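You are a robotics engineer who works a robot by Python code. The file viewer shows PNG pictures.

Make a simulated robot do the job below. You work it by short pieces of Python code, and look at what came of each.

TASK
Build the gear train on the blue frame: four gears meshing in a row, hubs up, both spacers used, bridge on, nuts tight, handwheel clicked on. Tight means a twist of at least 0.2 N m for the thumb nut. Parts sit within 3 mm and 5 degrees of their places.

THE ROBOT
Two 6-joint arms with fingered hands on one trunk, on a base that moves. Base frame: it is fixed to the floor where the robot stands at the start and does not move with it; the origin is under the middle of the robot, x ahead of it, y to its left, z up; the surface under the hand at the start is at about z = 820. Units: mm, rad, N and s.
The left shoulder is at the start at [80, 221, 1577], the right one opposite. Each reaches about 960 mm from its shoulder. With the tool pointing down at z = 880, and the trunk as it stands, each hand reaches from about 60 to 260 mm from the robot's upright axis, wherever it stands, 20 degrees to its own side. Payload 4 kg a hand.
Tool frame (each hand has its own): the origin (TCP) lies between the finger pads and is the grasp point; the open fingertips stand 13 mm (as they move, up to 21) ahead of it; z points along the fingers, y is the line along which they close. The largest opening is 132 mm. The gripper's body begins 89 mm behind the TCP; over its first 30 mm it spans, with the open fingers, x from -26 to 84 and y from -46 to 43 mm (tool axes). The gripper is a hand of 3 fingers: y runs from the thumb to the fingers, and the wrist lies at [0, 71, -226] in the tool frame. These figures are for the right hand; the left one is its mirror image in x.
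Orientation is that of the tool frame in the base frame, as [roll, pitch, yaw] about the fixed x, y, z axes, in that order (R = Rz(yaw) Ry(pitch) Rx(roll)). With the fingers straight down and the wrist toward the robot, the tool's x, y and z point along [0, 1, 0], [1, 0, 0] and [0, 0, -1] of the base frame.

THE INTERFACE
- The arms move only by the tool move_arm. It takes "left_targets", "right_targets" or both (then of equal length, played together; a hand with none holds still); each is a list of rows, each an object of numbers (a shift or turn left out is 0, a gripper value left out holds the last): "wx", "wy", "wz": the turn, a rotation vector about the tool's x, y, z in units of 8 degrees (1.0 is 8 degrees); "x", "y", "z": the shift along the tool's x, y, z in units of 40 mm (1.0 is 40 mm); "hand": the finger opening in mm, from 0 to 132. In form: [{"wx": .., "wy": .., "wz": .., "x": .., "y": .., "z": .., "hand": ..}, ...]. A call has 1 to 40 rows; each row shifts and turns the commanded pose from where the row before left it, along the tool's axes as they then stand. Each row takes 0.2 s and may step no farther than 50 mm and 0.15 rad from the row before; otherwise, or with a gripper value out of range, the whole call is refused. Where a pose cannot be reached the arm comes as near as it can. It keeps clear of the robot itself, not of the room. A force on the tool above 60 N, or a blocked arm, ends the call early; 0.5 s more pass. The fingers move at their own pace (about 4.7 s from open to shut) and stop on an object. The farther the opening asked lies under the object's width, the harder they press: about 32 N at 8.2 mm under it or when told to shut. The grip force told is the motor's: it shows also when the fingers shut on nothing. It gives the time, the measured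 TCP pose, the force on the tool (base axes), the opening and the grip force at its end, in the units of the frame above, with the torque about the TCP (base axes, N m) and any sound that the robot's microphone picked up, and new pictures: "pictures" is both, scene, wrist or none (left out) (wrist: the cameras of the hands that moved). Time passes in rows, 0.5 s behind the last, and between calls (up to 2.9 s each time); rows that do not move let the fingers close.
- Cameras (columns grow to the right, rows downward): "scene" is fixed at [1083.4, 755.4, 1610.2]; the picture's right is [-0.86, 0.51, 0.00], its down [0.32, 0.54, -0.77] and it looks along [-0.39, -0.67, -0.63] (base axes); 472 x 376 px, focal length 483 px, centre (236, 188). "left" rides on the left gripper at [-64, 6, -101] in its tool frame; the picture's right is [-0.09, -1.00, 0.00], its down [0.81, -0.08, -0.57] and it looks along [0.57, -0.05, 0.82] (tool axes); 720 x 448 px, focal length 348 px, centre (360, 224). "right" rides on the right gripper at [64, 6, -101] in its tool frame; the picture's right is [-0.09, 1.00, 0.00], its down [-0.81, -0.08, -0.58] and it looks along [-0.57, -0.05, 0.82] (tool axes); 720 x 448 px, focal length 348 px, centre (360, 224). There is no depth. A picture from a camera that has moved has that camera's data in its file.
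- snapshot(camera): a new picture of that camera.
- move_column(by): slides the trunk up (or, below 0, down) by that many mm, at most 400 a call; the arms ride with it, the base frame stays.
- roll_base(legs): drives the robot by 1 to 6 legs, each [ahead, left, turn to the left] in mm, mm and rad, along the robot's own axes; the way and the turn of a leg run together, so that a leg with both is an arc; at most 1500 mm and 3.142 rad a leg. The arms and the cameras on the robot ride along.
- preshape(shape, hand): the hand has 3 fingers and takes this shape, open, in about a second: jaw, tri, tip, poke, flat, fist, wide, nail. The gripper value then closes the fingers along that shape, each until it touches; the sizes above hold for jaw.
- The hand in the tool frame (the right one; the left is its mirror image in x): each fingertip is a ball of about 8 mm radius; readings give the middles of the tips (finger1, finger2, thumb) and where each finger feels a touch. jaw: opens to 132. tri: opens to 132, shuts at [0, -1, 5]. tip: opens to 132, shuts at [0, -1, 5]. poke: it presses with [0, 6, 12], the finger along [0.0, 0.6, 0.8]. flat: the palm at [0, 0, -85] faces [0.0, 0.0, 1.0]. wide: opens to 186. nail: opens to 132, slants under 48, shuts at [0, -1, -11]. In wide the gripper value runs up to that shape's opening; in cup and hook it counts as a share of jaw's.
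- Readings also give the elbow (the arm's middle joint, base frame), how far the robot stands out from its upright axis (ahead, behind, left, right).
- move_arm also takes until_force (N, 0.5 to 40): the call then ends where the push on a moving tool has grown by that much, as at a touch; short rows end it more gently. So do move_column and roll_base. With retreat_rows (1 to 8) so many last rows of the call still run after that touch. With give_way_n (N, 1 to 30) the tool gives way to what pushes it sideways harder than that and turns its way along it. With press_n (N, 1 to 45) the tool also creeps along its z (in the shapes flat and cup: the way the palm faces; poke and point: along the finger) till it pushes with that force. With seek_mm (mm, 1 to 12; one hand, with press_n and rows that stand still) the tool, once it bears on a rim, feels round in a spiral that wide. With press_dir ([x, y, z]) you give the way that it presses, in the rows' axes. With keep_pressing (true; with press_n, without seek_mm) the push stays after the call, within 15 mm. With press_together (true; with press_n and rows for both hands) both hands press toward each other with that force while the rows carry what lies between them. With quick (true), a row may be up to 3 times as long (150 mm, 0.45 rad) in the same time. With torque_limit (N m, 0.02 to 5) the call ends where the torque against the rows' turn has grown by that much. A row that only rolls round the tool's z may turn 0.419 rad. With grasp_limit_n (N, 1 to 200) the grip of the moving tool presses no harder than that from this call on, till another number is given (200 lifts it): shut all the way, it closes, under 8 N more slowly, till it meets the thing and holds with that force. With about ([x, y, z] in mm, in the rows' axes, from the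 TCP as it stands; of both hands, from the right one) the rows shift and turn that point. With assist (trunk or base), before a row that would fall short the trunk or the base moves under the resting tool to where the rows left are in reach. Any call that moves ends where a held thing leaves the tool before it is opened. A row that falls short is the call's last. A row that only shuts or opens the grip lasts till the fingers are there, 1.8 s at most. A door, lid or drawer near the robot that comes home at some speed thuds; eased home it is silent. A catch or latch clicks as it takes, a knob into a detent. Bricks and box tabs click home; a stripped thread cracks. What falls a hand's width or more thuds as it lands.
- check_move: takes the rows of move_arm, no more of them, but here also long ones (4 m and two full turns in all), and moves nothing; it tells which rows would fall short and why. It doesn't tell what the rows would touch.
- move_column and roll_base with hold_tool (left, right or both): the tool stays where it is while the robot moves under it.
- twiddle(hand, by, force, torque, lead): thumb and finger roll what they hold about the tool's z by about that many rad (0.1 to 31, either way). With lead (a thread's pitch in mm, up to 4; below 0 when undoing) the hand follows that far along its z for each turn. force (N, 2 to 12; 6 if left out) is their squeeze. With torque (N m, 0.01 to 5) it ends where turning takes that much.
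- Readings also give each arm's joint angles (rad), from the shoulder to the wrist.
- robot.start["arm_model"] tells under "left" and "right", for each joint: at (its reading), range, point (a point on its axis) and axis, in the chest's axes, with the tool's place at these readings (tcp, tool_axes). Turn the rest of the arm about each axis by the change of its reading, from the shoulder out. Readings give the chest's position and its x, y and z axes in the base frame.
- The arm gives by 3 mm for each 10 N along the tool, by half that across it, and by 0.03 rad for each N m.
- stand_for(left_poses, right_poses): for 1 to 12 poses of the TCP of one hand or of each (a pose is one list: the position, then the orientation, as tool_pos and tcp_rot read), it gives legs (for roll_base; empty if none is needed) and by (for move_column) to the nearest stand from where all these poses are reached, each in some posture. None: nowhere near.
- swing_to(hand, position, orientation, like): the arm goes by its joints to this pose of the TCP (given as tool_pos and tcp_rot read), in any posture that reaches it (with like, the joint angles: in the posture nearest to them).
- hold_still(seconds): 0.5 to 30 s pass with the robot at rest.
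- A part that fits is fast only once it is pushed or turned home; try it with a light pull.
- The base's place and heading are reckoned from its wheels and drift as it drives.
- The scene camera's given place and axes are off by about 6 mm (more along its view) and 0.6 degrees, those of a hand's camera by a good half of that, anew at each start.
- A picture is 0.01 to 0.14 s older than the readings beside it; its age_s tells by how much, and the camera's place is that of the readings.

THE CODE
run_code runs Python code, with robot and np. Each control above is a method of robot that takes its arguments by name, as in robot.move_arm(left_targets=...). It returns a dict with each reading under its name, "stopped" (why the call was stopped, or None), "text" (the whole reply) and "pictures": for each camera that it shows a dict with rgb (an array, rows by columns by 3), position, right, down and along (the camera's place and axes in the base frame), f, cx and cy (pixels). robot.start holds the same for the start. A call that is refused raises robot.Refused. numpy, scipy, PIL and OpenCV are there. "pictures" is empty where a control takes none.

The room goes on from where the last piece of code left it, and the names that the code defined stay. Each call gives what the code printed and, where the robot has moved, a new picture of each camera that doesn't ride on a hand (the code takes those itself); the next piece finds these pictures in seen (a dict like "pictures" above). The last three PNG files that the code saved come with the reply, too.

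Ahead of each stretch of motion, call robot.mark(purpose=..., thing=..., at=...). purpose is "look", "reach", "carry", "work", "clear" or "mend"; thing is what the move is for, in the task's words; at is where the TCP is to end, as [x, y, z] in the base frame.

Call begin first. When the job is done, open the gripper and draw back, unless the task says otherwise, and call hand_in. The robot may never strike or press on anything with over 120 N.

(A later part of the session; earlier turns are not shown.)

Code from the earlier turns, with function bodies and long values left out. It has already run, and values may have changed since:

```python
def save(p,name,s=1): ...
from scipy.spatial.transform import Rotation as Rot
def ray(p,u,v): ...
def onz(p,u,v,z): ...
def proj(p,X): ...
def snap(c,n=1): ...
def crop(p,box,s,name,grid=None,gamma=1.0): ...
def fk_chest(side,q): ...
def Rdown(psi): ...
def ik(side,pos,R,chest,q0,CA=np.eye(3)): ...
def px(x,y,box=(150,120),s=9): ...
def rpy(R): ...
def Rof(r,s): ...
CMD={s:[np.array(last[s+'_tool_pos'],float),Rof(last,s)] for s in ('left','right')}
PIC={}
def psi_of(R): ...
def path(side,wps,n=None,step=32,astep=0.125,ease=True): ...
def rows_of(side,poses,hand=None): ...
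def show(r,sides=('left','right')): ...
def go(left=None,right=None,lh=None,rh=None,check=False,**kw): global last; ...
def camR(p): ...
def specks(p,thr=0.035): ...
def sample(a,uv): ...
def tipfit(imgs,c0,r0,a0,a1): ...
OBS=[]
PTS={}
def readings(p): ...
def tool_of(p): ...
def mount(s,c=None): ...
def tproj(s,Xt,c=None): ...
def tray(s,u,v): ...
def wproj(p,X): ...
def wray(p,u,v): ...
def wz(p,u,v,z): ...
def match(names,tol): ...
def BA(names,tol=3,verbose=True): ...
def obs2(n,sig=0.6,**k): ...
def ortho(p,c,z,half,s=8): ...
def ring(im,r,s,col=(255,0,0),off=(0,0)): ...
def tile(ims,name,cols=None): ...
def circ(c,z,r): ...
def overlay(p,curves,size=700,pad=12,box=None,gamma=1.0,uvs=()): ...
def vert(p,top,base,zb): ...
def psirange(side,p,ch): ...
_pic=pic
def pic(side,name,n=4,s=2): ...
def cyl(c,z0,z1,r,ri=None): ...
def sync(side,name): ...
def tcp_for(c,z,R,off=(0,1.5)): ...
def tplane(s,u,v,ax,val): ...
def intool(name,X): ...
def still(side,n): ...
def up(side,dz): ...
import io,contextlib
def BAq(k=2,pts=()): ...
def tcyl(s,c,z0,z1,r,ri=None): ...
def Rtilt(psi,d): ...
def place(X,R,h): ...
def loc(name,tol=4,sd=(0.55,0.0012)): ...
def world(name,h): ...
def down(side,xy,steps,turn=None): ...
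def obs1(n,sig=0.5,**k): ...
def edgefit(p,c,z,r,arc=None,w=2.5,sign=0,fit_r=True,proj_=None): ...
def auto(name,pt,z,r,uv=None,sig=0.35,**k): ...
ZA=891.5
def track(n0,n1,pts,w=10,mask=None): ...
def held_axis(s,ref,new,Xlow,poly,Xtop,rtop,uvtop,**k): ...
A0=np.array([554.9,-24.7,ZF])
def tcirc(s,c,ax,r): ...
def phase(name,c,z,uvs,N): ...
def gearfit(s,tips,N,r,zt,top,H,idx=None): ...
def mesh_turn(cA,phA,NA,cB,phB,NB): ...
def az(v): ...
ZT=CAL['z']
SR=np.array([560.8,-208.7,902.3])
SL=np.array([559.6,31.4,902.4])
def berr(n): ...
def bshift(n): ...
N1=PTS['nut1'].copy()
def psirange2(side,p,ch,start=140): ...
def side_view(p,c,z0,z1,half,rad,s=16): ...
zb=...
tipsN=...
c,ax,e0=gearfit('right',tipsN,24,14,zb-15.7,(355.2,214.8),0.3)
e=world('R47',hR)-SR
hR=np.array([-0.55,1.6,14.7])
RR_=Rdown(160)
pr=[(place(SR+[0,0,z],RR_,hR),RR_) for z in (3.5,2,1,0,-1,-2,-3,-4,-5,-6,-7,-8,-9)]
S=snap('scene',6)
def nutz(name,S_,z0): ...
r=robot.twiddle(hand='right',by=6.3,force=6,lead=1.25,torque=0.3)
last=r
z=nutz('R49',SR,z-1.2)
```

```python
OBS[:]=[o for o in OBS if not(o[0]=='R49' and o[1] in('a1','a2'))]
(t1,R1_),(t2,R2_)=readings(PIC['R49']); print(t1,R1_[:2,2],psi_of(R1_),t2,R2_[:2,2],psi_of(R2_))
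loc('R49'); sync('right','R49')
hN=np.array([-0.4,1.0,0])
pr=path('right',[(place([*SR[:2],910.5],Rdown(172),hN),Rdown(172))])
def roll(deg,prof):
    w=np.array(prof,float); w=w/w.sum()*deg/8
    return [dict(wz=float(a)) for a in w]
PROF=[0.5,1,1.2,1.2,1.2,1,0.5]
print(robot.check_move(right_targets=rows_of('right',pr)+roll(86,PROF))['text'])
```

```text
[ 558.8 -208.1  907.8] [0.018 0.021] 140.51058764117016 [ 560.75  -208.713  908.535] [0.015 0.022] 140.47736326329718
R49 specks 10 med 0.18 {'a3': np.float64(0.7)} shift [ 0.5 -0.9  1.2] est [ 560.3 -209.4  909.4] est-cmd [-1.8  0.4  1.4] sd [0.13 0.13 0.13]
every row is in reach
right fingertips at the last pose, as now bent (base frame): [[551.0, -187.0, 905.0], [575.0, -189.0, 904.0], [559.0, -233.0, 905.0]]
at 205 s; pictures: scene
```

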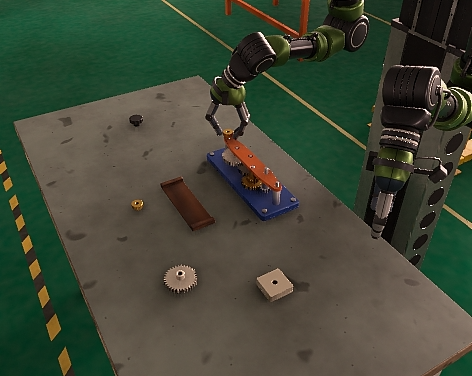

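```python
pc=place([*SR[:2],910.8],Rdown(129),hN)
pr=path('right',[(pc,Rdown(172))])
r=go(right=pr,rh=30)
pic('right','R50',s=0); loc('R50'); print(tool_of(PIC['R50'])[1][:2,2])
def raw(rows,side='right',**kw):
    global last
    r=robot.move_arm(**{side+'_targets':rows},**kw); last=r
    p,R=CMD[side]
    for w in rows:
        p=p+R@np.array([w.get(k,0) for k in 'xyz'])*40; R=R@Rot.from_rotvec(np.radians(8)*np.array([w.get(k,0) for k in('wx','wy','wz')])).as_matrix()
    CMD[side]=[p,R]; show(r,[side]); return r
t,R=tool_of(PIC['R50'])
if np.linalg.norm(t-pc)<2 and np.abs(R[:2,2]).max()<0.012:
    r=raw([dict(hand=0)]+roll(86,PROF),grasp_limit_n=9,torque_limit=0.25)
    pic('right','R51',s=1); loc('R51'); z=nutz('R51',SR,z-0.3)
```

```text
t 206.4 stopped: None
right pos [562.1, -210.2, 909.4] cmd [ 561.1 -209.7  910.8] psi 171.7 z [-0.001  0.006] F [-0.5, 0.6, -0.6] T [0.01, 0.01, 0.01] open 27.1 grip 0.0
   tips [[12.4, 22.7, 5.3], [-11.6, 22.0, 5.6], [0.2, -23.2, 5.7]] q [-0.079, -0.408, 0.0, 2.169, -0.155, -1.079, -2.89]
  > right joints allow a turn about the tool's z of: [1.571, 0.0]
R50 specks 5 med 0.17 {} shift [-0.9  0.3  0.2] est [ 561.9 -210.4  910.5] est-cmd [ 0.8 -0.7 -0.3] sd [0.2  0.13 0.15]
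[-0.     0.007]
t 209.3 stopped: None
right pos [560.5, -210.9, 908.8] cmd [ 561.1 -209.7  910.8] psi 85.9 z [0.    0.006] F [-1.9, 0.7, 0.1] T [-0.01, -0.01, 0.06] open 16.9 grip 8.9
   tips [[12.2, 17.3, 5.0], [-11.5, 18.1, 5.5], [0.2, -19.6, 5.0]] q [-0.253, -0.178, 0.0, 1.988, -0.712, -1.96, -1.473]
  > right_touch: [[8.4, 12.0, 4.8], [-8.3, 13.5, 6.2], [0.2, -11.9, 5.3]]
  > right joints allow a turn about the tool's z of: [0.0, -1.571]
R51 specks 10 med 0.12 {} shift [-0.4  0.5  0.3] est [ 560.  -210.7  909.6] est-cmd [-1.1 -1.  -1.2] sd [0.27 0.24 0.32]
R51 hole px [355.9 212.3] r 4.29 e 0.12 off [-0.03 -0.19] nut top z 910.15
at 209 s; pictures: scene, R51.png
```

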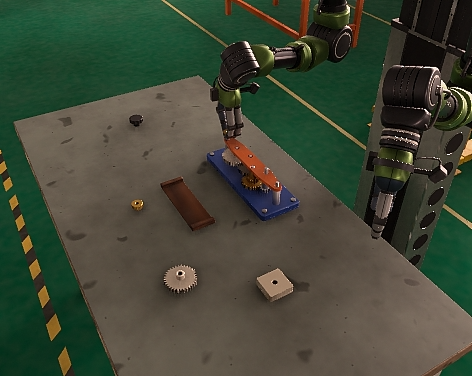

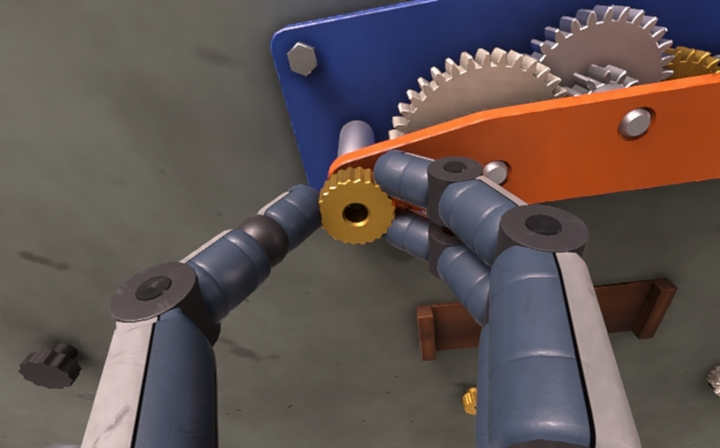

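```python
def shift_row(d,side='right',R=None):
    v=(CMD[side][1] if R is None else R).T@np.array(d,float)/40; return dict(x=float(v[0]),y=float(v[1]),z=float(v[2]))
def quiet(f,*a,**k):
    b=io.StringIO()
    with contextlib.redirect_stdout(b): return f(*a,**k)
def brief(r): print('t',r['t'],r['right_tool_pos'],'psi %.0f'%psi_of(Rof(r,'right')),'F',r['right_force'],'T',r['right_ft_torque'],'open',r['right_opening'],'grip',r['right_gripper_force'],r['stopped'],[l for l in r['text'].split('\n') if 'sound' in l or 'heard' in l or 'short' in l])
def cycle(deg,d,grip=9,tl=0.25):
    back=roll(-deg,PROF); back[0].update(shift_row(d))
    r=quiet(raw,[dict(hand=30)]+back)
    if r['stopped']: brief(r); return r
    r=quiet(raw,[dict(hand=0)]+roll(deg,PROF),grasp_limit_n=grip,torque_limit=tl); brief(r); return r
def meas(S_,z):
    _pic('right','tmp',2,0)['ep']=1; quiet(loc,'tmp'); return nutz('tmp',S_,z)
for i in range(11):
    r=cycle(86,[0.3,0.9,0] if i==0 else [0,0,-0.25])
    z=meas(SR,z-0.3)
    if r['stopped'] or r['right_ft_torque'][2]>0.13 or np.linalg.norm(r['right_force'])>10 or z<906.9: break
save(PIC['tmp'],'a.png')
```

```text
t 215.8 [560.0, -209.2, 909.9] psi 86 F [-1.9, 2.0, 0.2] T [0.03, 0.02, 0.03] open 19.8 grip 8.3 None []
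tmp hole px [352.4 210.8] r 4.12 e 0.10 off [0.   0.01] nut top z 909.90
t 221.5 [560.3, -209.4, 909.7] psi 86 F [1.7, 0.3, -0.8] T [-0.02, -0.04, 0.04] open 20.4 grip 6.2 None []
tmp hole px [352.  211.4] r 4.08 e 0.12 off [-0.02 -0.1 ] nut top z 910.16
t 227.4 [559.7, -208.6, 909.6] psi 86 F [-0.3, -0.7, 0.3] T [0.0, -0.01, 0.02] open 19.2 grip 6.4 None []
tmp hole px [352.8 210.7] r 4.07 e 0.11 off [-0.04 -0.19] nut top z 909.24
t 233.1 [560.5, -209.3, 910.3] psi 86 F [-1.5, -0.4, 0.2] T [0.0, 0.0, -0.02] open 19.8 grip 9.2 None []
tmp hole px [352.9 211. ] r 4.09 e 0.25 off [-0.04 -0.18] nut top z 909.01
t 238.7 [559.7, -210.0, 908.8] psi 86 F [-0.3, -1.8, -0.3] T [-0.02, 0.01, 0.03] open 19.6 grip 8.7 None []
tmp hole px [353.7 211. ] r 4.09 e 0.11 off [-0.   -0.01] nut top z 908.63
t 244.5 [560.0, -209.5, 908.7] psi 86 F [-0.5, -2.7, 0.1] T [-0.01, -0.01, 0.04] open 20.2 grip 8.3 None []
tmp hole px [353.3 210.6] r 4.08 e 0.11 off [0.01 0.03] nut top z 908.54
t 250.3 [560.9, -208.6, 908.2] psi 86 F [-1.3, 0.2, 0.6] T [0.02, -0.05, 0.01] open 20.3 grip 6.4 None []
tmp hole px [352.6 210.1] r 4.07 e 0.10 off [-0.02 -0.08] nut top z 908.04
t 255.9 [561.0, -208.2, 909.0] psi 86 F [0.4, 0.8, 0.2] T [0.02, 0.0, 0.06] open 19.3 grip 6.4 None []
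tmp hole px [352.1 209.8] r 4.14 e 0.11 off [0.04 0.21] nut top z 907.76
t 261.4 [561.0, -208.4, 909.1] psi 86 F [-2.4, -0.8, -0.5] T [0.0, 0.01, 0.05] open 19.1 grip 9.6 None []
tmp hole px [353.1 209.5] r 4.09 e 0.09 off [0.02 0.1 ] nut top z 907.92
t 267.1 [559.6, -209.2, 908.8] psi 86 F [1.5, 0.4, 0.7] T [0.04, -0.03, 0.04] open 21.1 grip 9.2 None []
tmp hole px [352.8 210. ] r 4.10 e 0.12 off [-0.02 -0.12] nut top z 907.16
t 272.7 [560.6, -209.4, 908.0] psi 86 F [-0.4, -2.0, -0.2] T [-0.04, 0.02, 0.04] open 18.0 grip 8.8 None []
tmp hole px [354.2 210.7] r 4.08 e 0.11 off [0.01 0.04] nut top z 906.99
at 273 s; pictures: scene, a.png
```

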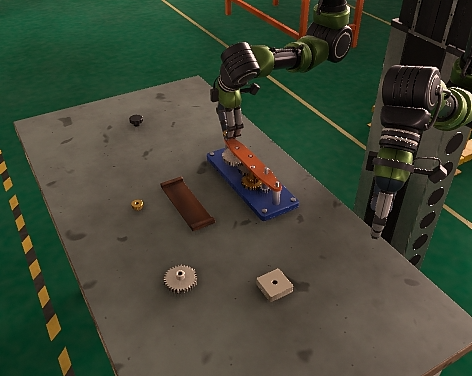

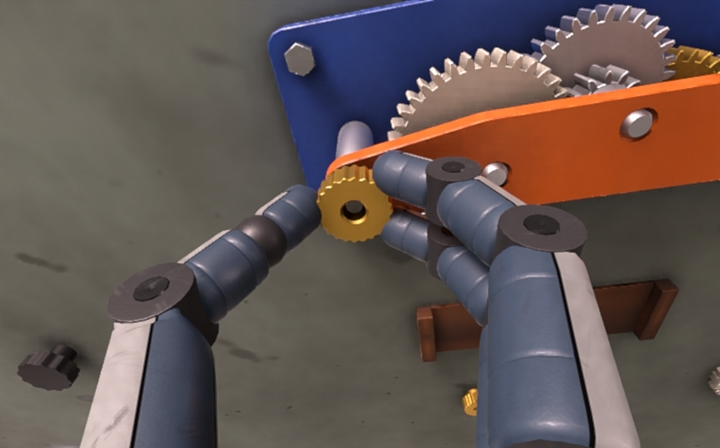

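```python
SLOW=[0.5]+[1]*14+[0.5]
def firm(deg,d,grip=18,tl=0.3,back_deg=None):
    back=roll(-(back_deg or deg),PROF); back[0].update(shift_row(d))
    r=quiet(raw,[dict(hand=30)]+back)
    if r['stopped']: brief(r); return r
    r=quiet(raw,[dict(hand=0),dict()]+roll(deg,SLOW),grasp_limit_n=grip,torque_limit=tl); brief(r); return r
for i in range(3):
    r=firm(86,[0,0,-0.2]); z=meas(SR,z-0.2)
    if r['stopped'] or r['right_ft_torque'][2]>0.13 or np.linalg.norm(r['right_force'])>10: break
show(r,['right']); save(PIC['tmp'],'a.png')
```

```text
t 280.2 [560.1, -210.7, 907.2] psi 86 F [-0.2, -3.2, -0.1] T [0.01, 0.0, 0.01] open 19.0 grip 18.2 None []
tmp hole px [354.8 210.5] r 4.10 e 0.10 off [-0.02 -0.1 ] nut top z 906.38
t 289.2 [557.9, -209.8, 907.3] psi 86 F [-5.7, -0.4, 0.5] T [0.02, -0.04, 0.25] open 19.0 grip 17.6 None []
tmp hole px [356.1 215.3] r 4.09 e 0.11 off [-0.04 -0.22] nut top z 906.49
t 289.2 stopped: None
right pos [557.9, -209.8, 907.3] cmd [ 561.4 -208.8  907.9] psi 86.4 z [-0.006  0.004] F [-5.7, -0.4, 0.5] T [0.02, -0.04, 0.25] open 19.0 grip 17.6
   tips [[12.6, 13.4, 3.8], [-11.5, 18.2, 5.2], [0.4, -17.8, 4.6]] q [-0.258, -0.18, 0.0, 1.983, -0.714, -1.958, -1.475]
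  > right_touch: [[7.3, 10.0, 3.7], [-9.3, 13.6, 4.6], [-0.2, -12.3, 4.0]]
  > right joints allow a turn about the tool's z of: [0.0, -1.571]
at 289 s; pictures: scene, a.png
```

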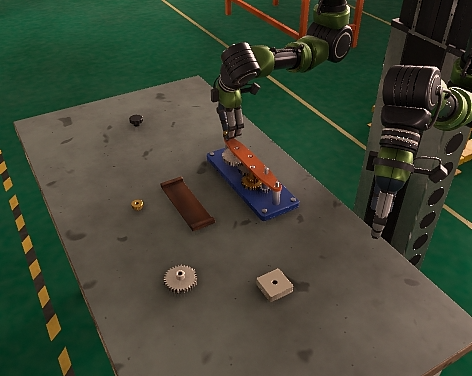

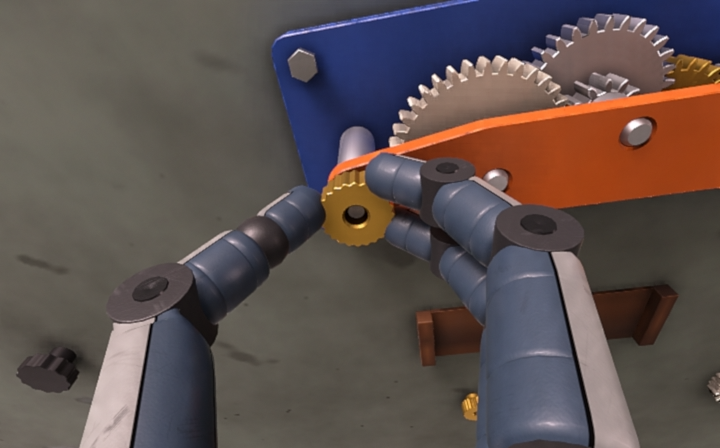

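```python
back=roll(-50,[0.6,1,1,0.6]); back[0].update(shift_row([0,0,-1.2]))
r=quiet(raw,[dict(hand=30)]+back); brief(r)
r=quiet(raw,[dict(hand=0),dict(),dict()],grasp_limit_n=30); brief(r); z=meas(SR,906.5); im0=crop(PIC['tmp'],(300,150,420,260),5,None,10)
r=raw(roll(40,[1]*14)+[dict()]*3,torque_limit=0.35); z=meas(SR,906.5)
tile([im0,crop(PIC['tmp'],(300,150,420,260),5,None,10)],'a.png')
```

```text
t 292.2 [559.5, -209.4, 906.4] psi 136 F [-0.1, 0.1, -0.7] T [0.04, 0.02, -0.01] open 30.2 grip 0.1 None []
t 293.9 [559.7, -209.7, 906.1] psi 136 F [1.4, -0.7, -0.3] T [0.02, 0.0, 0.02] open 21.2 grip 21.1 None []
tmp hole px [353.  211.1] r 3.98 e 0.13 off [ 0.05 -0.06] nut top z 906.36
t 299.3 stopped: None
right pos [556.1, -209.4, 905.9] cmd [ 561.4 -208.8  906.7] psi 96.0 z [-0.004  0.007] F [-10.5, -1.1, 0.6] T [0.0, 0.0, 0.21] open 21.0 grip 29.9
   tips [[11.9, 10.5, 2.1], [-11.5, 16.9, 3.8], [0.1, -19.0, 3.3]] q [-0.265, -0.215, 0.0, 2.009, -0.71, -1.845, -1.597]
  > left_mean force: [0.1, -0.06, -0.24]
  > right_mean force: [-10.23, -1.65, 0.03]
  > right_touch: [[7.1, 6.2, 3.6], [-10.1, 12.9, 5.5], [-1.5, -13.3, 3.2]]
  > right joints allow a turn about the tool's z of: [0.175, -1.396]
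tmp hole px [353.9 222.2] r 4.04 e 0.10 off [0.   0.19] nut top z 906.72
at 299 s; pictures: scene, a.png
```

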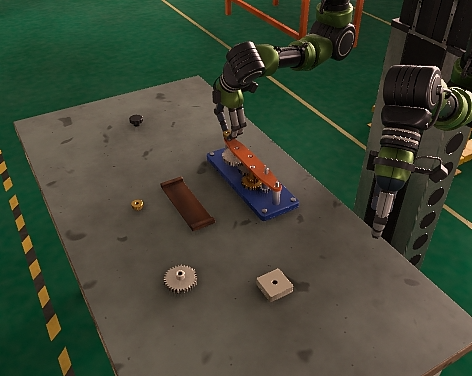

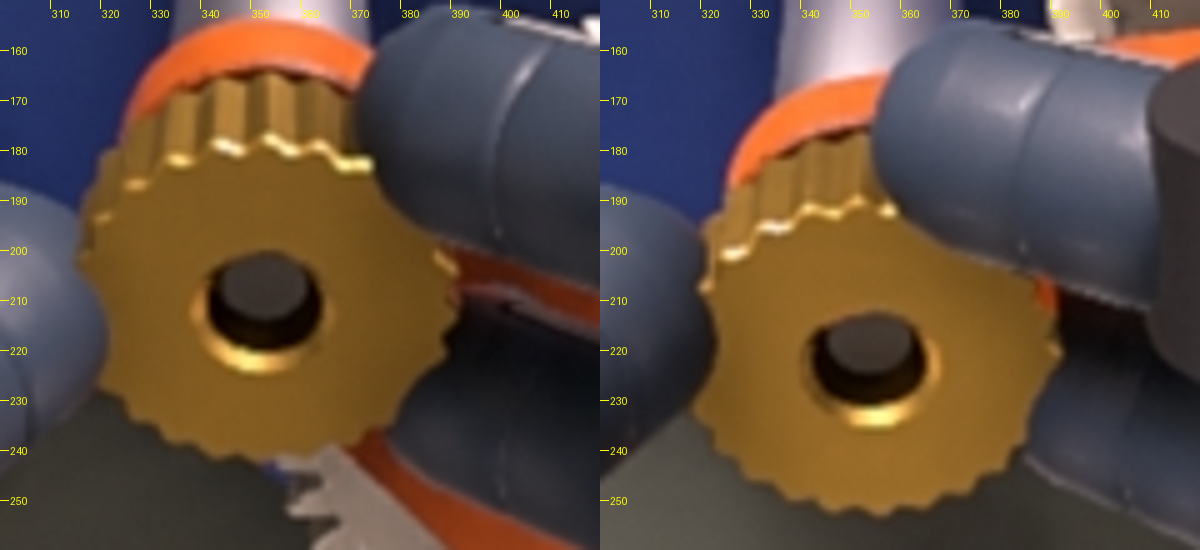

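```python
PIC['Rn1']=dict(PIC['tmp'])
for i in range(4):
    r=robot.hold_still(seconds=0.5); last=r; print(r['t'],r['right_force'],r['right_ft_torque'],r['right_tool_pos'])
print(r['text'])
```

```text
299.8 [-10.2, -0.5, -0.4] [0.01, -0.03, 0.19] [556.1, -209.4, 905.9]
300.3 [-10.6, -1.1, 0.0] [0.09, 0.0, 0.16] [556.1, -209.4, 906.0]
300.8 [-10.3, -1.0, 0.3] [0.05, 0.02, 0.2] [556.1, -209.4, 906.0]
301.4 [-10.7, -1.5, -0.3] [0.05, 0.02, 0.19] [556.1, -209.4, 906.0]
t: 301.4
left_tool_pos: [542.1, 328.8, 1019.5]
left_tcp_rot: [-3.138, -0.003, -0.87]
left_force: [0.6, 0.0, -0.5]
left_mean force: [-0.04, -0.05, 0.36]
left_ft_torque: [-0.01, 0.01, 0.01]
left_opening: 57.8
left_gripper_force: 0.0
left_shape: jaw
left_fingertips: [[-11.9, 37.4, 4.8], [11.6, 36.7, 5.1], [0.1, -37.2, 4.5]]
left_joint angles: [0.269, -0.309, 0.0, 2.428, -0.272, -1.47, -2.772]
left_elbow: [185.4, 201.0, 1095.8]
right_tool_pos: [556.1, -209.4, 906.0]
right_tcp_rot: [3.134, -0.003, -3.036]
right_force: [-10.7, -1.5, -0.3]
right_mean force: [-10.37, -1.57, 0.61]
right_ft_torque: [0.05, 0.02, 0.19]
right_opening: 20.9
right_gripper_force: 30.2
right_shape: tip
right_fingertips: [[12.4, 9.4, 3.7], [-11.5, 16.9, 3.8], [0.0, -17.1, 3.7]]
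right_touch: [[7.1, 7.7, 2.9], [-9.7, 12.6, 5.0], [-2.2, -12.5, 3.0]]
right_joint angles: [-0.265, -0.215, 0.0, 2.009, -0.71, -1.845, -1.597]
right_elbow: [216.7, -234.0, 1093.0]
trunk travel left (down, up): [-720.0, 120.0]
robot x, y, heading: [180.6, 0.5, -0.002]
stands out: [423.0, 290.0, 398.0, 309.0]
chest position: [181.2, 1.1, 1467.8]
chest axes: [[1.0, 0.0003, 0.0004], [-0.0003, 1.0, 0.0001], [-0.0004, -0.0001, 1.0]]
at 301 s; pictures: scene
```

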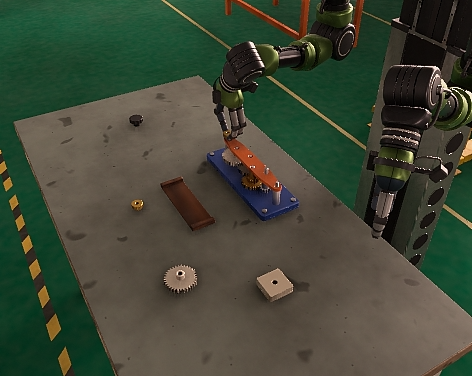

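```python
r=quiet(raw,[dict(hand=31),dict()]+roll(-36,[0.6,1,1,0.6])); brief(r)
r=quiet(raw,[dict(hand=0)]+[dict()]*4,grasp_limit_n=200); brief(r); z=meas(SR,906.5); PIC['Rn2']=dict(PIC['tmp'])
r=raw(roll(24,[1]*12),torque_limit=0.28); z=meas(SR,906.5); PIC['Rn3']=dict(PIC['tmp'])
tile([ring(ortho(PIC[n],SR,906.3,17,15),14,15) for n in ('Rn1','Rn2','Rn3')],'a.png')
```

```text
t 305.0 [560.2, -210.5, 906.4] psi 132 F [-0.3, -0.8, 1.1] T [-0.01, 0.04, -0.01] open 28.6 grip 0.1 None []
t 307.6 [560.7, -209.3, 905.2] psi 132 F [-0.3, 1.9, -0.1] T [0.07, 0.05, 0.02] open 23.9 grip 24.2 None []
tmp hole px [351.9 212.7] r 4.00 e 0.11 off [ 0.07 -0.1 ] nut top z 906.34
t 309.4 stopped: stopped in row 6 (right hand): the torque grew by the amount asked; the commanded pose is now the measured one
right pos [560.2, -209.6, 905.1] cmd [ 561.4 -208.8  906.7] psi 122.1 z [-0.006  0.002] F [-1.4, -1.6, 0.3] T [0.04, 0.06, 0.23] open 22.6 grip 31.7
   tips [[12.5, 13.1, 4.2], [-12.1, 14.8, 5.6], [-0.8, -19.8, 1.7]] q [-0.262, -0.293, 0.0, 2.075, -0.658, -1.548, -1.936]
  > right_touch: [[7.7, 10.7, 3.9], [-9.3, 11.1, 4.8], [-0.1, -13.7, 1.9]]
  > right joints allow a turn about the tool's z of: [0.698, -0.873]
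  > stopped in row 6 (right hand): the torque grew by the amount asked; the commanded pose is now the measured one
tmp hole px [352.1 214. ] r 4.09 e 0.10 off [ 0.05 -0.11] nut top z 906.19
at 309 s; pictures: scene, a.png
```

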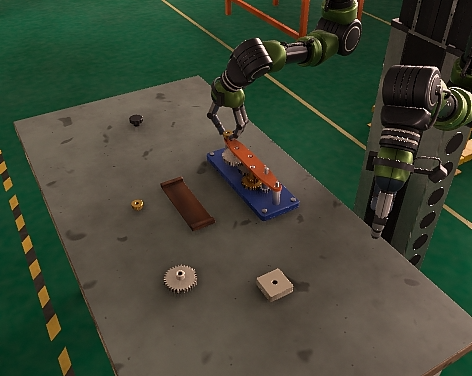

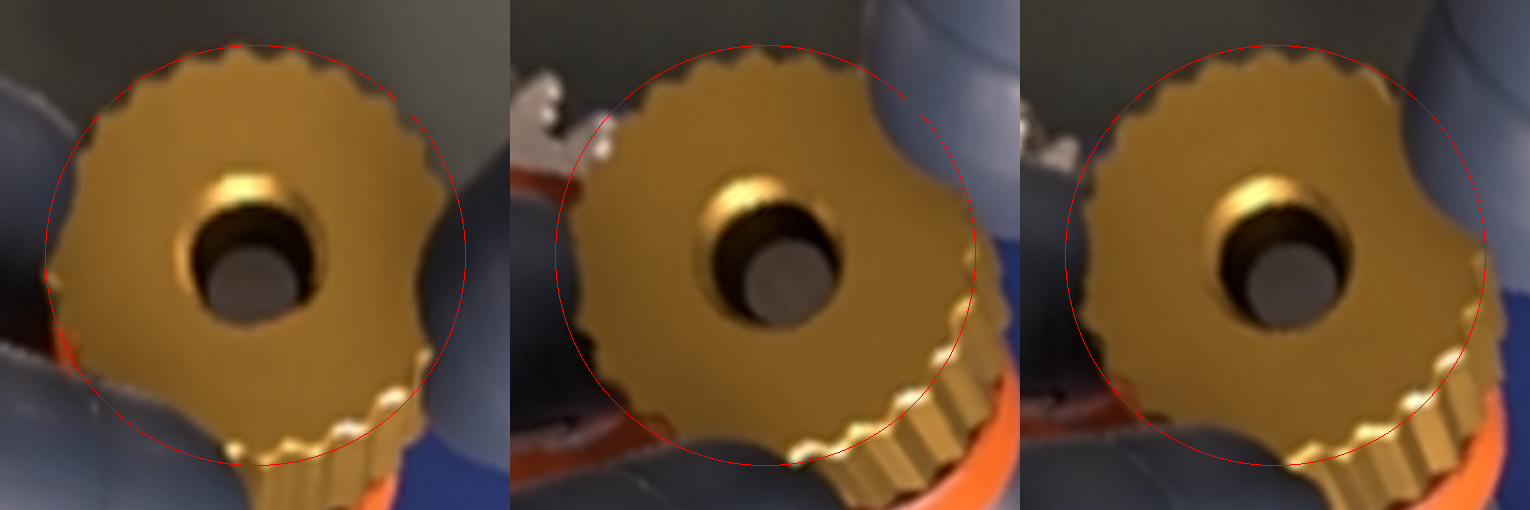

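```python
sync('right','Rn3')
robot.mark(purpose='clear',thing='thumb nut',at=(CMD['right'][0]+[0,0,28]).tolist())
r=go(right=still('right',2)+path('right',[up('right',28)],n=2),rh=40)
RR_=Rdown(150); tr=place([*N1[:2],864],RR_,[-0.4,1.5,4.3])
pr=path('right',[([660,-185,935],Rdown(132)),(tr+[-15,-4,22],RR_),(tr,RR_)])
ck=robot.check_move(right_targets=rows_of('right',pr+[(tr-[0,0,33],RR_)]))['text']; print(ck)
if ck.startswith('every row'):
    robot.mark(purpose='reach',thing='second thumb nut',at=(tr-[0,0,32]).tolist())
    r=go(right=pr); pic('right','R60',s=1); loc('R60')
    xy,rr,u,e=edgefit(PIC['R60'],N1,835.3,4.1,arc=(160,380),w=3,sign=1); print(xy,rr,e)
```

```text
t 311.6 stopped: None
right pos [561.7, -210.1, 934.4] cmd [ 559.9 -209.9  934. ] psi 121.7 z [-0.005  0.002] F [0.2, -0.1, 0.3] T [-0.05, 0.01, -0.02] open 41.0 grip 0.1
   tips [[12.4, 27.5, 4.4], [-12.6, 28.5, 4.9], [-0.2, -28.6, 3.8]] q [-0.26, -0.281, 0.0, 2.149, -0.661, -1.618, -1.983]
  > right joints allow a turn about the tool's z of: [0.524, -0.873]
every row is in reach
right fingertips at the last pose, as now bent (base frame): [[829.0, -134.0, 831.0], [841.0, -114.0, 831.0], [884.0, -153.0, 832.0]]
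t 314.4 stopped: None
right pos [859.1, -138.5, 868.7] cmd [ 858.2 -136.8  868.3] psi 149.8 z [-0.001 -0.001] F [1.0, 0.1, -0.3] T [-0.01, -0.01, -0.07] open 41.2 grip 0.2
   tips [[12.4, 27.5, 4.4], [-12.6, 28.5, 4.9], [-0.2, -28.6, 3.8]] q [-0.216, 0.482, 0.0, 1.03, -0.538, -1.026, -2.231]
  > right joints allow a turn about the tool's z of: [1.047, -0.524]
R60 specks 9 med 0.14 {} shift [ 0.2  0.8 -0.1] est [ 859.7 -138.3  868.5] est-cmd [ 1.5 -1.5  0.2] sd [0.13 0.11 0.16]
[ 857.4   -135.774] 3.9872849633860463 0.10537983540881592
at 314 s; pictures: scene, R60.png
```

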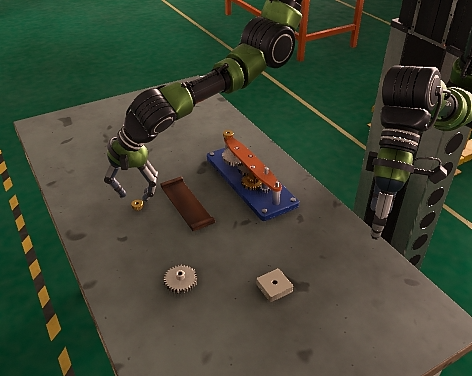

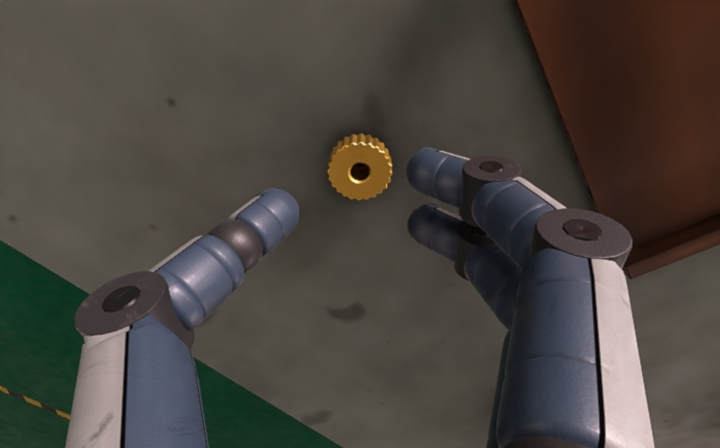

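```python
gr=place([857.3,-135.7,832.6],RR_,[-0.5,1.5,4.3]); sync('right','R60')
r=go(right=path('right',[(gr,RR_)],n=4),rh=36)
r=go(right=still('right',2),rh=0,grasp_limit_n=9)
pic('right','R61',s=0); loc('R61')
if 15<r['right_opening']<30 and r['right_gripper_force']>4:
    sync('right','R61'); zb=tool_of(PIC['R61'])[0][2]-ZT; hR=np.array([-0.55,1.6,zb]); RR_=Rdown(206); tr=place(SL+[0,0,5],RR_,hR)
    pr=path('right',[up('right',20),([760,-75,915],Rdown(168)),(tr+[14,-7,12],Rdown(204)),(tr,RR_)],step=30)
    ck=robot.check_move(right_targets=rows_of('right',pr+[(tr-[0,0,13],RR_)])+roll(86,PROF))['text']; print(ck)
    if ck.startswith('every row'):
        robot.mark(purpose='carry',thing='second thumb nut',at=(tr-[0,0,12]).tolist())
        r=go(right=pr); pic('right','R62'); loc('R62')
        for n in ('R61','R62'):
            xy,rr,u,e=edgefit(PIC[n],hR,zb-14.8,4.1,arc=(160,380),w=3,sign=1,proj_=lambda X:tproj('right',X)); print(xy,rr,e)
        hR=np.r_[xy,zb]; print(world('R62',hR)-SL)
```

```text
t 315.5 stopped: None
right pos [858.7, -136.7, 837.4] cmd [ 858.3 -136.9  836.9] psi 149.8 z [0.002 0.   ] F [-0.3, 0.5, 0.3] T [0.01, -0.02, 0.0] open 34.8 grip 0.1
   tips [[11.9, 25.3, 6.5], [-11.7, 27.2, 4.9], [-0.3, -26.7, 3.6]] q [-0.22, 0.503, 0.0, 0.902, -0.578, -0.935, -2.157]
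  > right joints allow a turn about the tool's z of: [0.698, -0.524]
t 317.0 stopped: None
right pos [858.4, -136.9, 837.2] cmd [ 858.3 -136.9  836.9] psi 149.8 z [ 0.001 -0.002] F [0.0, -0.3, 0.3] T [-0.04, 0.01, -0.03] open 20.0 grip 8.6
   tips [[11.6, 17.1, 5.1], [-12.3, 17.8, 5.3], [0.6, -19.7, 3.2]] q [-0.22, 0.503, 0.0, 0.904, -0.578, -0.935, -2.157]
  > left_mean force: [0.14, 0.03, -0.06]
  > right_mean force: [-0.17, 0.07, 0.34]
  > right_touch: [[8.3, 12.4, 4.8], [-8.8, 13.1, 4.7], [-0.9, -11.9, 4.4]]
  > right joints allow a turn about the tool's z of: [0.698, -0.524]
R61 specks 6 med 0.12 {} shift [-0.3 -0.1 -0.4] est [ 857.6 -136.8  837.4] est-cmd [-0.7  0.1  0.5] sd [0.14 0.11 0.15]
every row is in reach
right fingertips at the last pose, as now bent (base frame): [[542.0, 40.0, 906.0], [562.0, 53.0, 906.0], [570.0, 15.0, 908.0]]
t 320.5 stopped: None
right pos [561.0, 29.5, 925.1] cmd [561.3  31.6 924.3] psi -153.8 z [0.003 0.007] F [0.1, 0.4, -0.8] T [-0.01, 0.02, 0.05] open 19.5 grip 8.9
   tips [[11.6, 16.6, 6.5], [-12.3, 17.8, 5.3], [0.6, -19.7, 3.2]] q [-0.745, -0.152, 0.0, 2.007, -0.195, -1.178, -2.84]
  > right_touch: [[8.4, 12.1, 5.3], [-8.0, 12.7, 5.4], [-1.5, -12.2, 3.5]]
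  > right joints allow a turn about the tool's z of: [1.396, 0.0]
R62 specks 11 med 0.22 {} shift [-0.2  0.6 -0.1] est [561.4  30.4 924.9] est-cmd [ 0.1 -1.2  0.6] sd [0.16 0.12 0.14]
[-1.222  2.144] 4.07691745299793 0.10306400997674756
[-1.308  2.158] 4.042595199428219 0.10606802951773664
[-0.711 -0.688  5.582]
at 320 s; pictures: scene, R62.png
```

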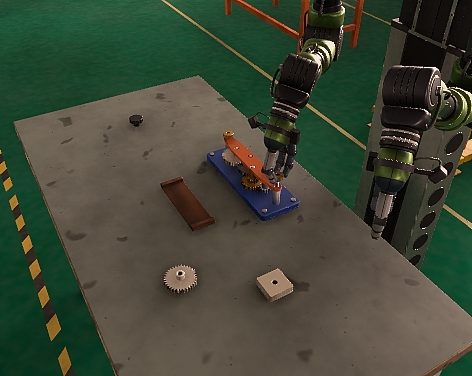

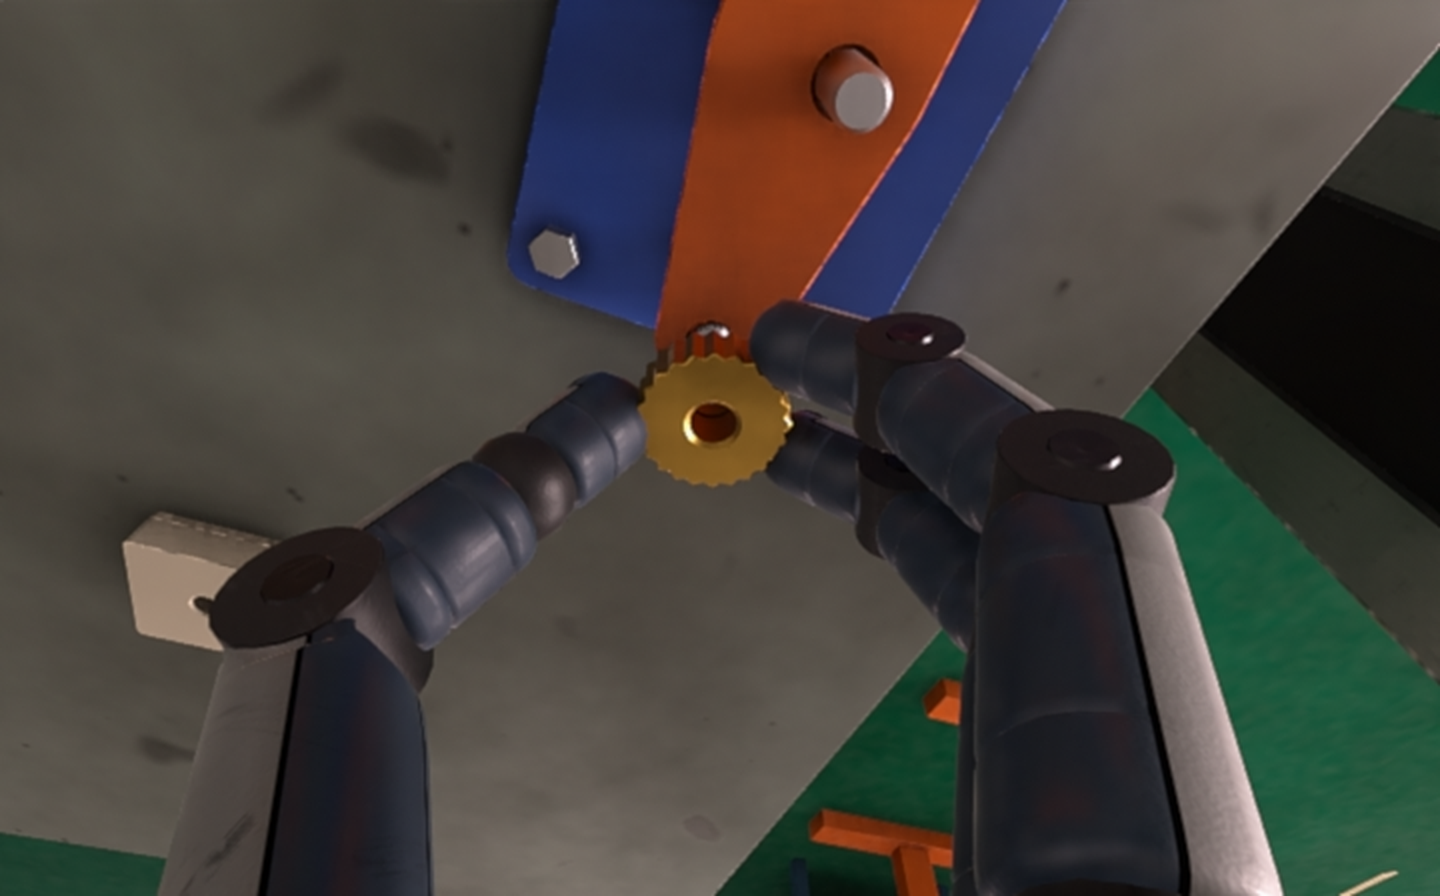

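```python
xy,rr,u,e=edgefit(PIC['R62'],A0,905,4.15,w=2); print('shaft top',xy,rr,e); PTS['stop']=np.r_[xy,905]
sync('right','R62')
pr=[(place(SL+[0,0,z_],RR_,hR),RR_) for z_ in (3.5,2,1,0,-1,-2,-3.5,-5,-6.5,-7.7)]
r=go(right=pr,until_force=4)
pic('right','R63',s=0); loc('R63'); e=world('R63',hR)-SL; print(e); z=nutz('R63',SL,911.4)
if e[2]<-6:
    if r['stopped']: sync('right','R63')
    c0=CMD['right'][0]+CMD['right'][1]@hR; R0_=CMD['right'][1]; w=np.cumsum([0.5]+[1]*11+[0.5])/12
    pr=[]
    for k in w:
        R_=Rot.from_euler('z',-86*k,degrees=True).as_matrix()@R0_; pr.append((place(c0-[0,0,(0.7 if r['stopped'] else 0.1)+0.3*k],R_,hR),R_))
    r=go(right=pr,torque_limit=0.2)
    pic('right','R64',s=1); loc('R64'); z=nutz('R64',SL,911.2)
```

```text
shaft top [554.847 -24.501] 4.0851823938665985 0.13764867216713145
t 323.3 stopped: stopped in row 10 (right hand): the force on the tool changed by as much as was asked; the commanded pose now lies on the row's line, as far along as the tool got
right pos [561.4, 31.0, 911.1] cmd [562.1  31.2 911.6] psi -154.2 z [ 0.002 -0.007] F [-1.8, -1.1, 1.6] T [-0.01, 0.05, 0.03] open 20.2 grip 8.9
   tips [[12.3, 16.8, 4.3], [-12.8, 17.6, 6.1], [0.6, -19.7, 3.2]] q [-0.754, -0.147, 0.0, 1.963, -0.216, -1.154, -2.819]
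  > right_touch: [[7.9, 11.7, 5.6], [-7.9, 13.0, 6.4], [-0.4, -11.9, 2.6]]
  > right joints allow a turn about the tool's z of: [1.571, 0.0]
  > stopped in row 10 (right hand): the force on the tool changed by as much as was asked; the commanded pose now lies on the row's line, as far along as the tool got
R63 specks 7 med 0.12 {} shift [0.1 1.  0.2] est [561.8  31.7 911.8] est-cmd [-0.3  0.5  0.2] sd [0.16 0.14 0.19]
[-0.33   0.409 -7.487]
R63 hole px [356.9 212.1] r 3.99 e 0.11 off [-0.16 -0.06] nut top z 911.99
t 326.6 stopped: None
right pos [559.3, 30.2, 911.2] cmd [559.3  29.3 910.8] psi 119.8 z [-0.     0.003] F [1.8, 0.0, 1.1] T [-0.05, -0.01, 0.04] open 20.1 grip 9.4
   tips [[12.0, 16.3, 4.4], [-12.3, 17.3, 4.8], [0.2, -18.7, 3.9]] q [-0.869, 0.068, 0.0, 1.733, -0.712, -1.969, -1.45]
  > right_touch: [[8.1, 12.2, 4.7], [-7.7, 11.9, 5.1], [-0.1, -13.8, 4.3]]
  > right joints allow a turn about the tool's z of: [0.0, -1.571]
R64 specks 9 med 0.10 {} shift [-0.4 -0.6  0.1] est [559.5  29.6 911.3] est-cmd [0.2 0.3 0.5] sd [0.17 0.19 0.26]
R64 hole px [354.4 211.7] r 4.47 e 0.13 off [ 0.09 -0.21] nut top z 910.80
at 327 s; pictures: scene, R64.png
```

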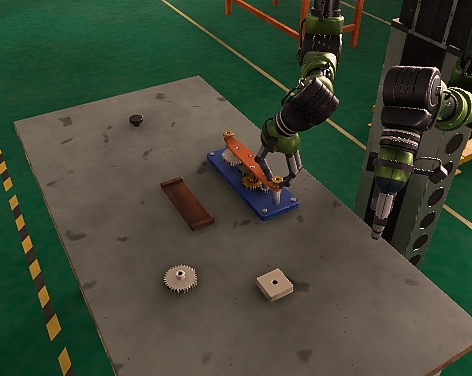

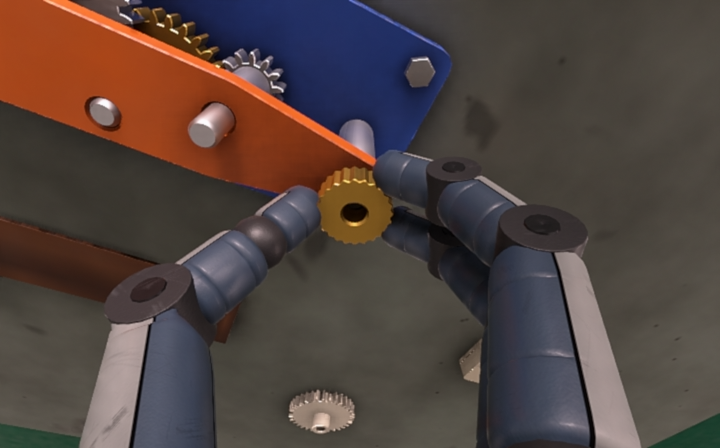

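```python
zs=[]
for i in range(15):
    r=cycle(86,[0.9,1.1,0] if i==0 else [0,0,-0.29])
    z=meas(SL,z-0.3); zs.append(z)
    if r['stopped'] or r['right_ft_torque'][2]>0.13 or np.linalg.norm(r['right_force'])>10 or z<906.6: break
    if i==4 and np.mean(zs[-2:])>910.5: print('not sinking'); break
save(PIC['tmp'],'a.png')
```

```text
t 332.8 [559.3, 30.8, 909.1] psi 120 F [-0.4, 2.6, -0.1] T [0.03, 0.01, 0.0] open 21.4 grip 8.5 None []
tmp hole px [351.8 213.7] r 4.19 e 0.12 off [ 0.04 -0.09] nut top z 910.55
t 338.4 [559.8, 30.6, 908.9] psi 120 F [2.1, -1.2, -0.5] T [0.02, -0.03, 0.0] open 19.8 grip 8.8 None []
tmp hole px [353.7 214.5] r 4.16 e 0.11 off [ 0.06 -0.13] nut top z 911.09
t 344.5 [559.4, 30.6, 908.7] psi 120 F [1.0, 0.4, 0.5] T [0.0, -0.01, 0.05] open 19.3 grip 5.9 None []
tmp hole px [353.2 215.1] r 4.09 e 0.10 off [ 0.01 -0.03] nut top z 910.42
t 350.4 [558.7, 30.6, 908.3] psi 120 F [-0.9, 2.0, -0.4] T [0.03, -0.01, 0.04] open 19.9 grip 6.0 None []
tmp hole px [351.5 213. ] r 4.09 e 0.12 off [ 0.04 -0.09] nut top z 909.72
t 356.2 [559.6, 29.3, 908.3] psi 120 F [-0.1, 3.0, -0.7] T [0.02, 0.01, 0.0] open 18.5 grip 8.9 None []
tmp hole px [351.1 213.7] r 4.21 e 0.11 off [ 0.04 -0.09] nut top z 909.16
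t 361.9 [560.4, 31.0, 908.1] psi 120 F [-0.3, 1.9, -0.9] T [0.03, 0.04, 0.04] open 20.8 grip 8.9 None []
tmp hole px [351.2 214.5] r 4.12 e 0.12 off [ 0.1  -0.24] nut top z 909.92
t 367.7 [559.9, 31.6, 906.8] psi 120 F [-0.1, 0.3, 0.8] T [0.03, 0.03, 0.05] open 21.1 grip 9.0 None []
tmp hole px [352.3 214.8] r 4.09 e 0.10 off [ 0.01 -0.03] nut top z 909.31
t 373.5 [560.4, 31.8, 906.6] psi 120 F [-1.0, 1.5, -0.3] T [0.01, -0.01, 0.01] open 20.2 grip 8.7 None []
tmp hole px [352.1 213.4] r 4.04 e 0.10 off [ 0.03 -0.07] nut top z 909.00
t 379.2 [559.8, 32.1, 906.4] psi 120 F [-0.6, 4.2, 0.7] T [0.08, -0.03, 0.04] open 21.4 grip 9.1 None []
tmp hole px [350.7 214. ] r 4.09 e 0.15 off [ 0.03 -0.07] nut top z 908.77
t 384.9 [558.9, 31.5, 906.5] psi 120 F [0.4, 0.3, 0.2] T [0.05, 0.0, 0.03] open 19.6 grip 9.8 None []
tmp hole px [353.8 214.9] r 4.00 e 0.09 off [-0.03  0.06] nut top z 908.48
t 390.7 [559.1, 30.0, 906.9] psi 120 F [1.7, 1.4, -0.6] T [-0.02, 0.01, 0.0] open 19.9 grip 9.1 None []
tmp hole px [352.5 214.8] r 4.09 e 0.11 off [ 0.03 -0.06] nut top z 908.24
t 396.4 [559.0, 30.3, 906.9] psi 120 F [-1.5, 1.9, 0.0] T [0.04, 0.03, 0.03] open 20.3 grip 8.7 None []
tmp hole px [351.7 214.4] r 4.08 e 0.10 off [ 0.09 -0.21] nut top z 908.04
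t 401.8 [560.3, 30.5, 905.9] psi 120 F [1.4, -1.8, -0.7] T [0.01, -0.06, 0.05] open 19.1 grip 8.8 None []
tmp hole px [353.3 214.2] r 4.11 e 0.10 off [ 0.06 -0.15] nut top z 907.93
t 407.5 [559.1, 31.2, 906.0] psi 119 F [0.3, 4.0, -0.6] T [0.04, 0.01, -0.01] open 21.7 grip 9.4 None []
tmp hole px [351.5 214. ] r 4.09 e 0.10 off [ 0.09 -0.23] nut top z 907.65
t 413.3 [559.0, 31.1, 905.6] psi 120 F [1.1, 0.3, 0.3] T [0.0, 0.01, 0.02] open 18.9 grip 6.5 None []
tmp hole px [351.6 214.7] r 4.05 e 0.11 off [ 0.06 -0.13] nut top z 906.91
at 413 s; pictures: scene, a.png
```

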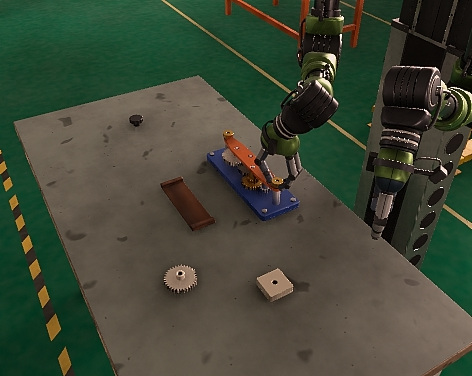

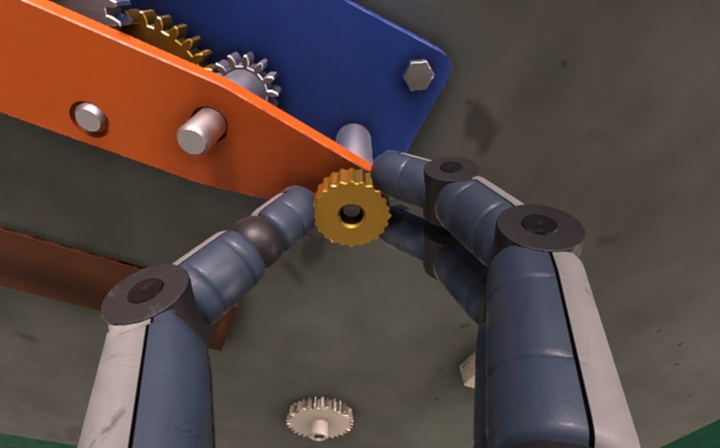

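```python
for i in range(4):
    back=roll(-86,PROF); back[0].update(shift_row([0,0,0.5 if i==0 else 0]))
    r=quiet(raw,[dict(hand=30)]+([dict()] if i else [])+back)
    if r['stopped']: brief(r); break
    r=quiet(raw,[dict(hand=0)]+[dict()]*3+roll(86,[0.5]+[1]*19+[0.5]),grasp_limit_n=200,torque_limit=0.28); brief(r); z=meas(SL,906.7)
    if r['stopped'] or r['right_ft_torque'][2]>0.13 or np.linalg.norm(r['right_force'])>8: break
show(r,['right']); PIC['Ln1']=dict(PIC['tmp']); save(PIC['tmp'],'a.png',2)
```

```text
t 422.4 [558.2, 30.9, 906.1] psi 120 F [-2.1, 1.4, -0.5] T [0.07, 0.03, 0.06] open 20.4 grip 30.1 None []
tmp hole px [352.3 214.8] r 4.08 e 0.10 off [ 0.03 -0.06] nut top z 906.51
t 433.6 [556.1, 29.3, 904.7] psi 120 F [-7.4, -1.8, -0.4] T [0.03, -0.01, 0.19] open 19.1 grip 32.2 None []
tmp hole px [352.2 220.1] r 4.03 e 0.11 off [ 0.06 -0.14] nut top z 906.65
t 433.6 stopped: None
right pos [556.1, 29.3, 904.7] cmd [560.2  30.4 907.2] psi 119.9 z [-0.007  0.001] F [-7.4, -1.8, -0.4] T [0.03, -0.01, 0.19] open 19.1 grip 32.2
   tips [[12.0, 11.0, 4.0], [-11.6, 17.0, 5.7], [0.4, -19.4, 3.1]] q [-0.869, 0.066, 0.0, 1.717, -0.703, -1.958, -1.445]
  > right_touch: [[8.2, 7.9, 3.9], [-9.3, 11.6, 5.3], [-1.1, -13.7, 2.6]]
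  > right joints allow a turn about the tool's z of: [0.0, -1.571]
at 434 s; pictures: scene, a.png
```

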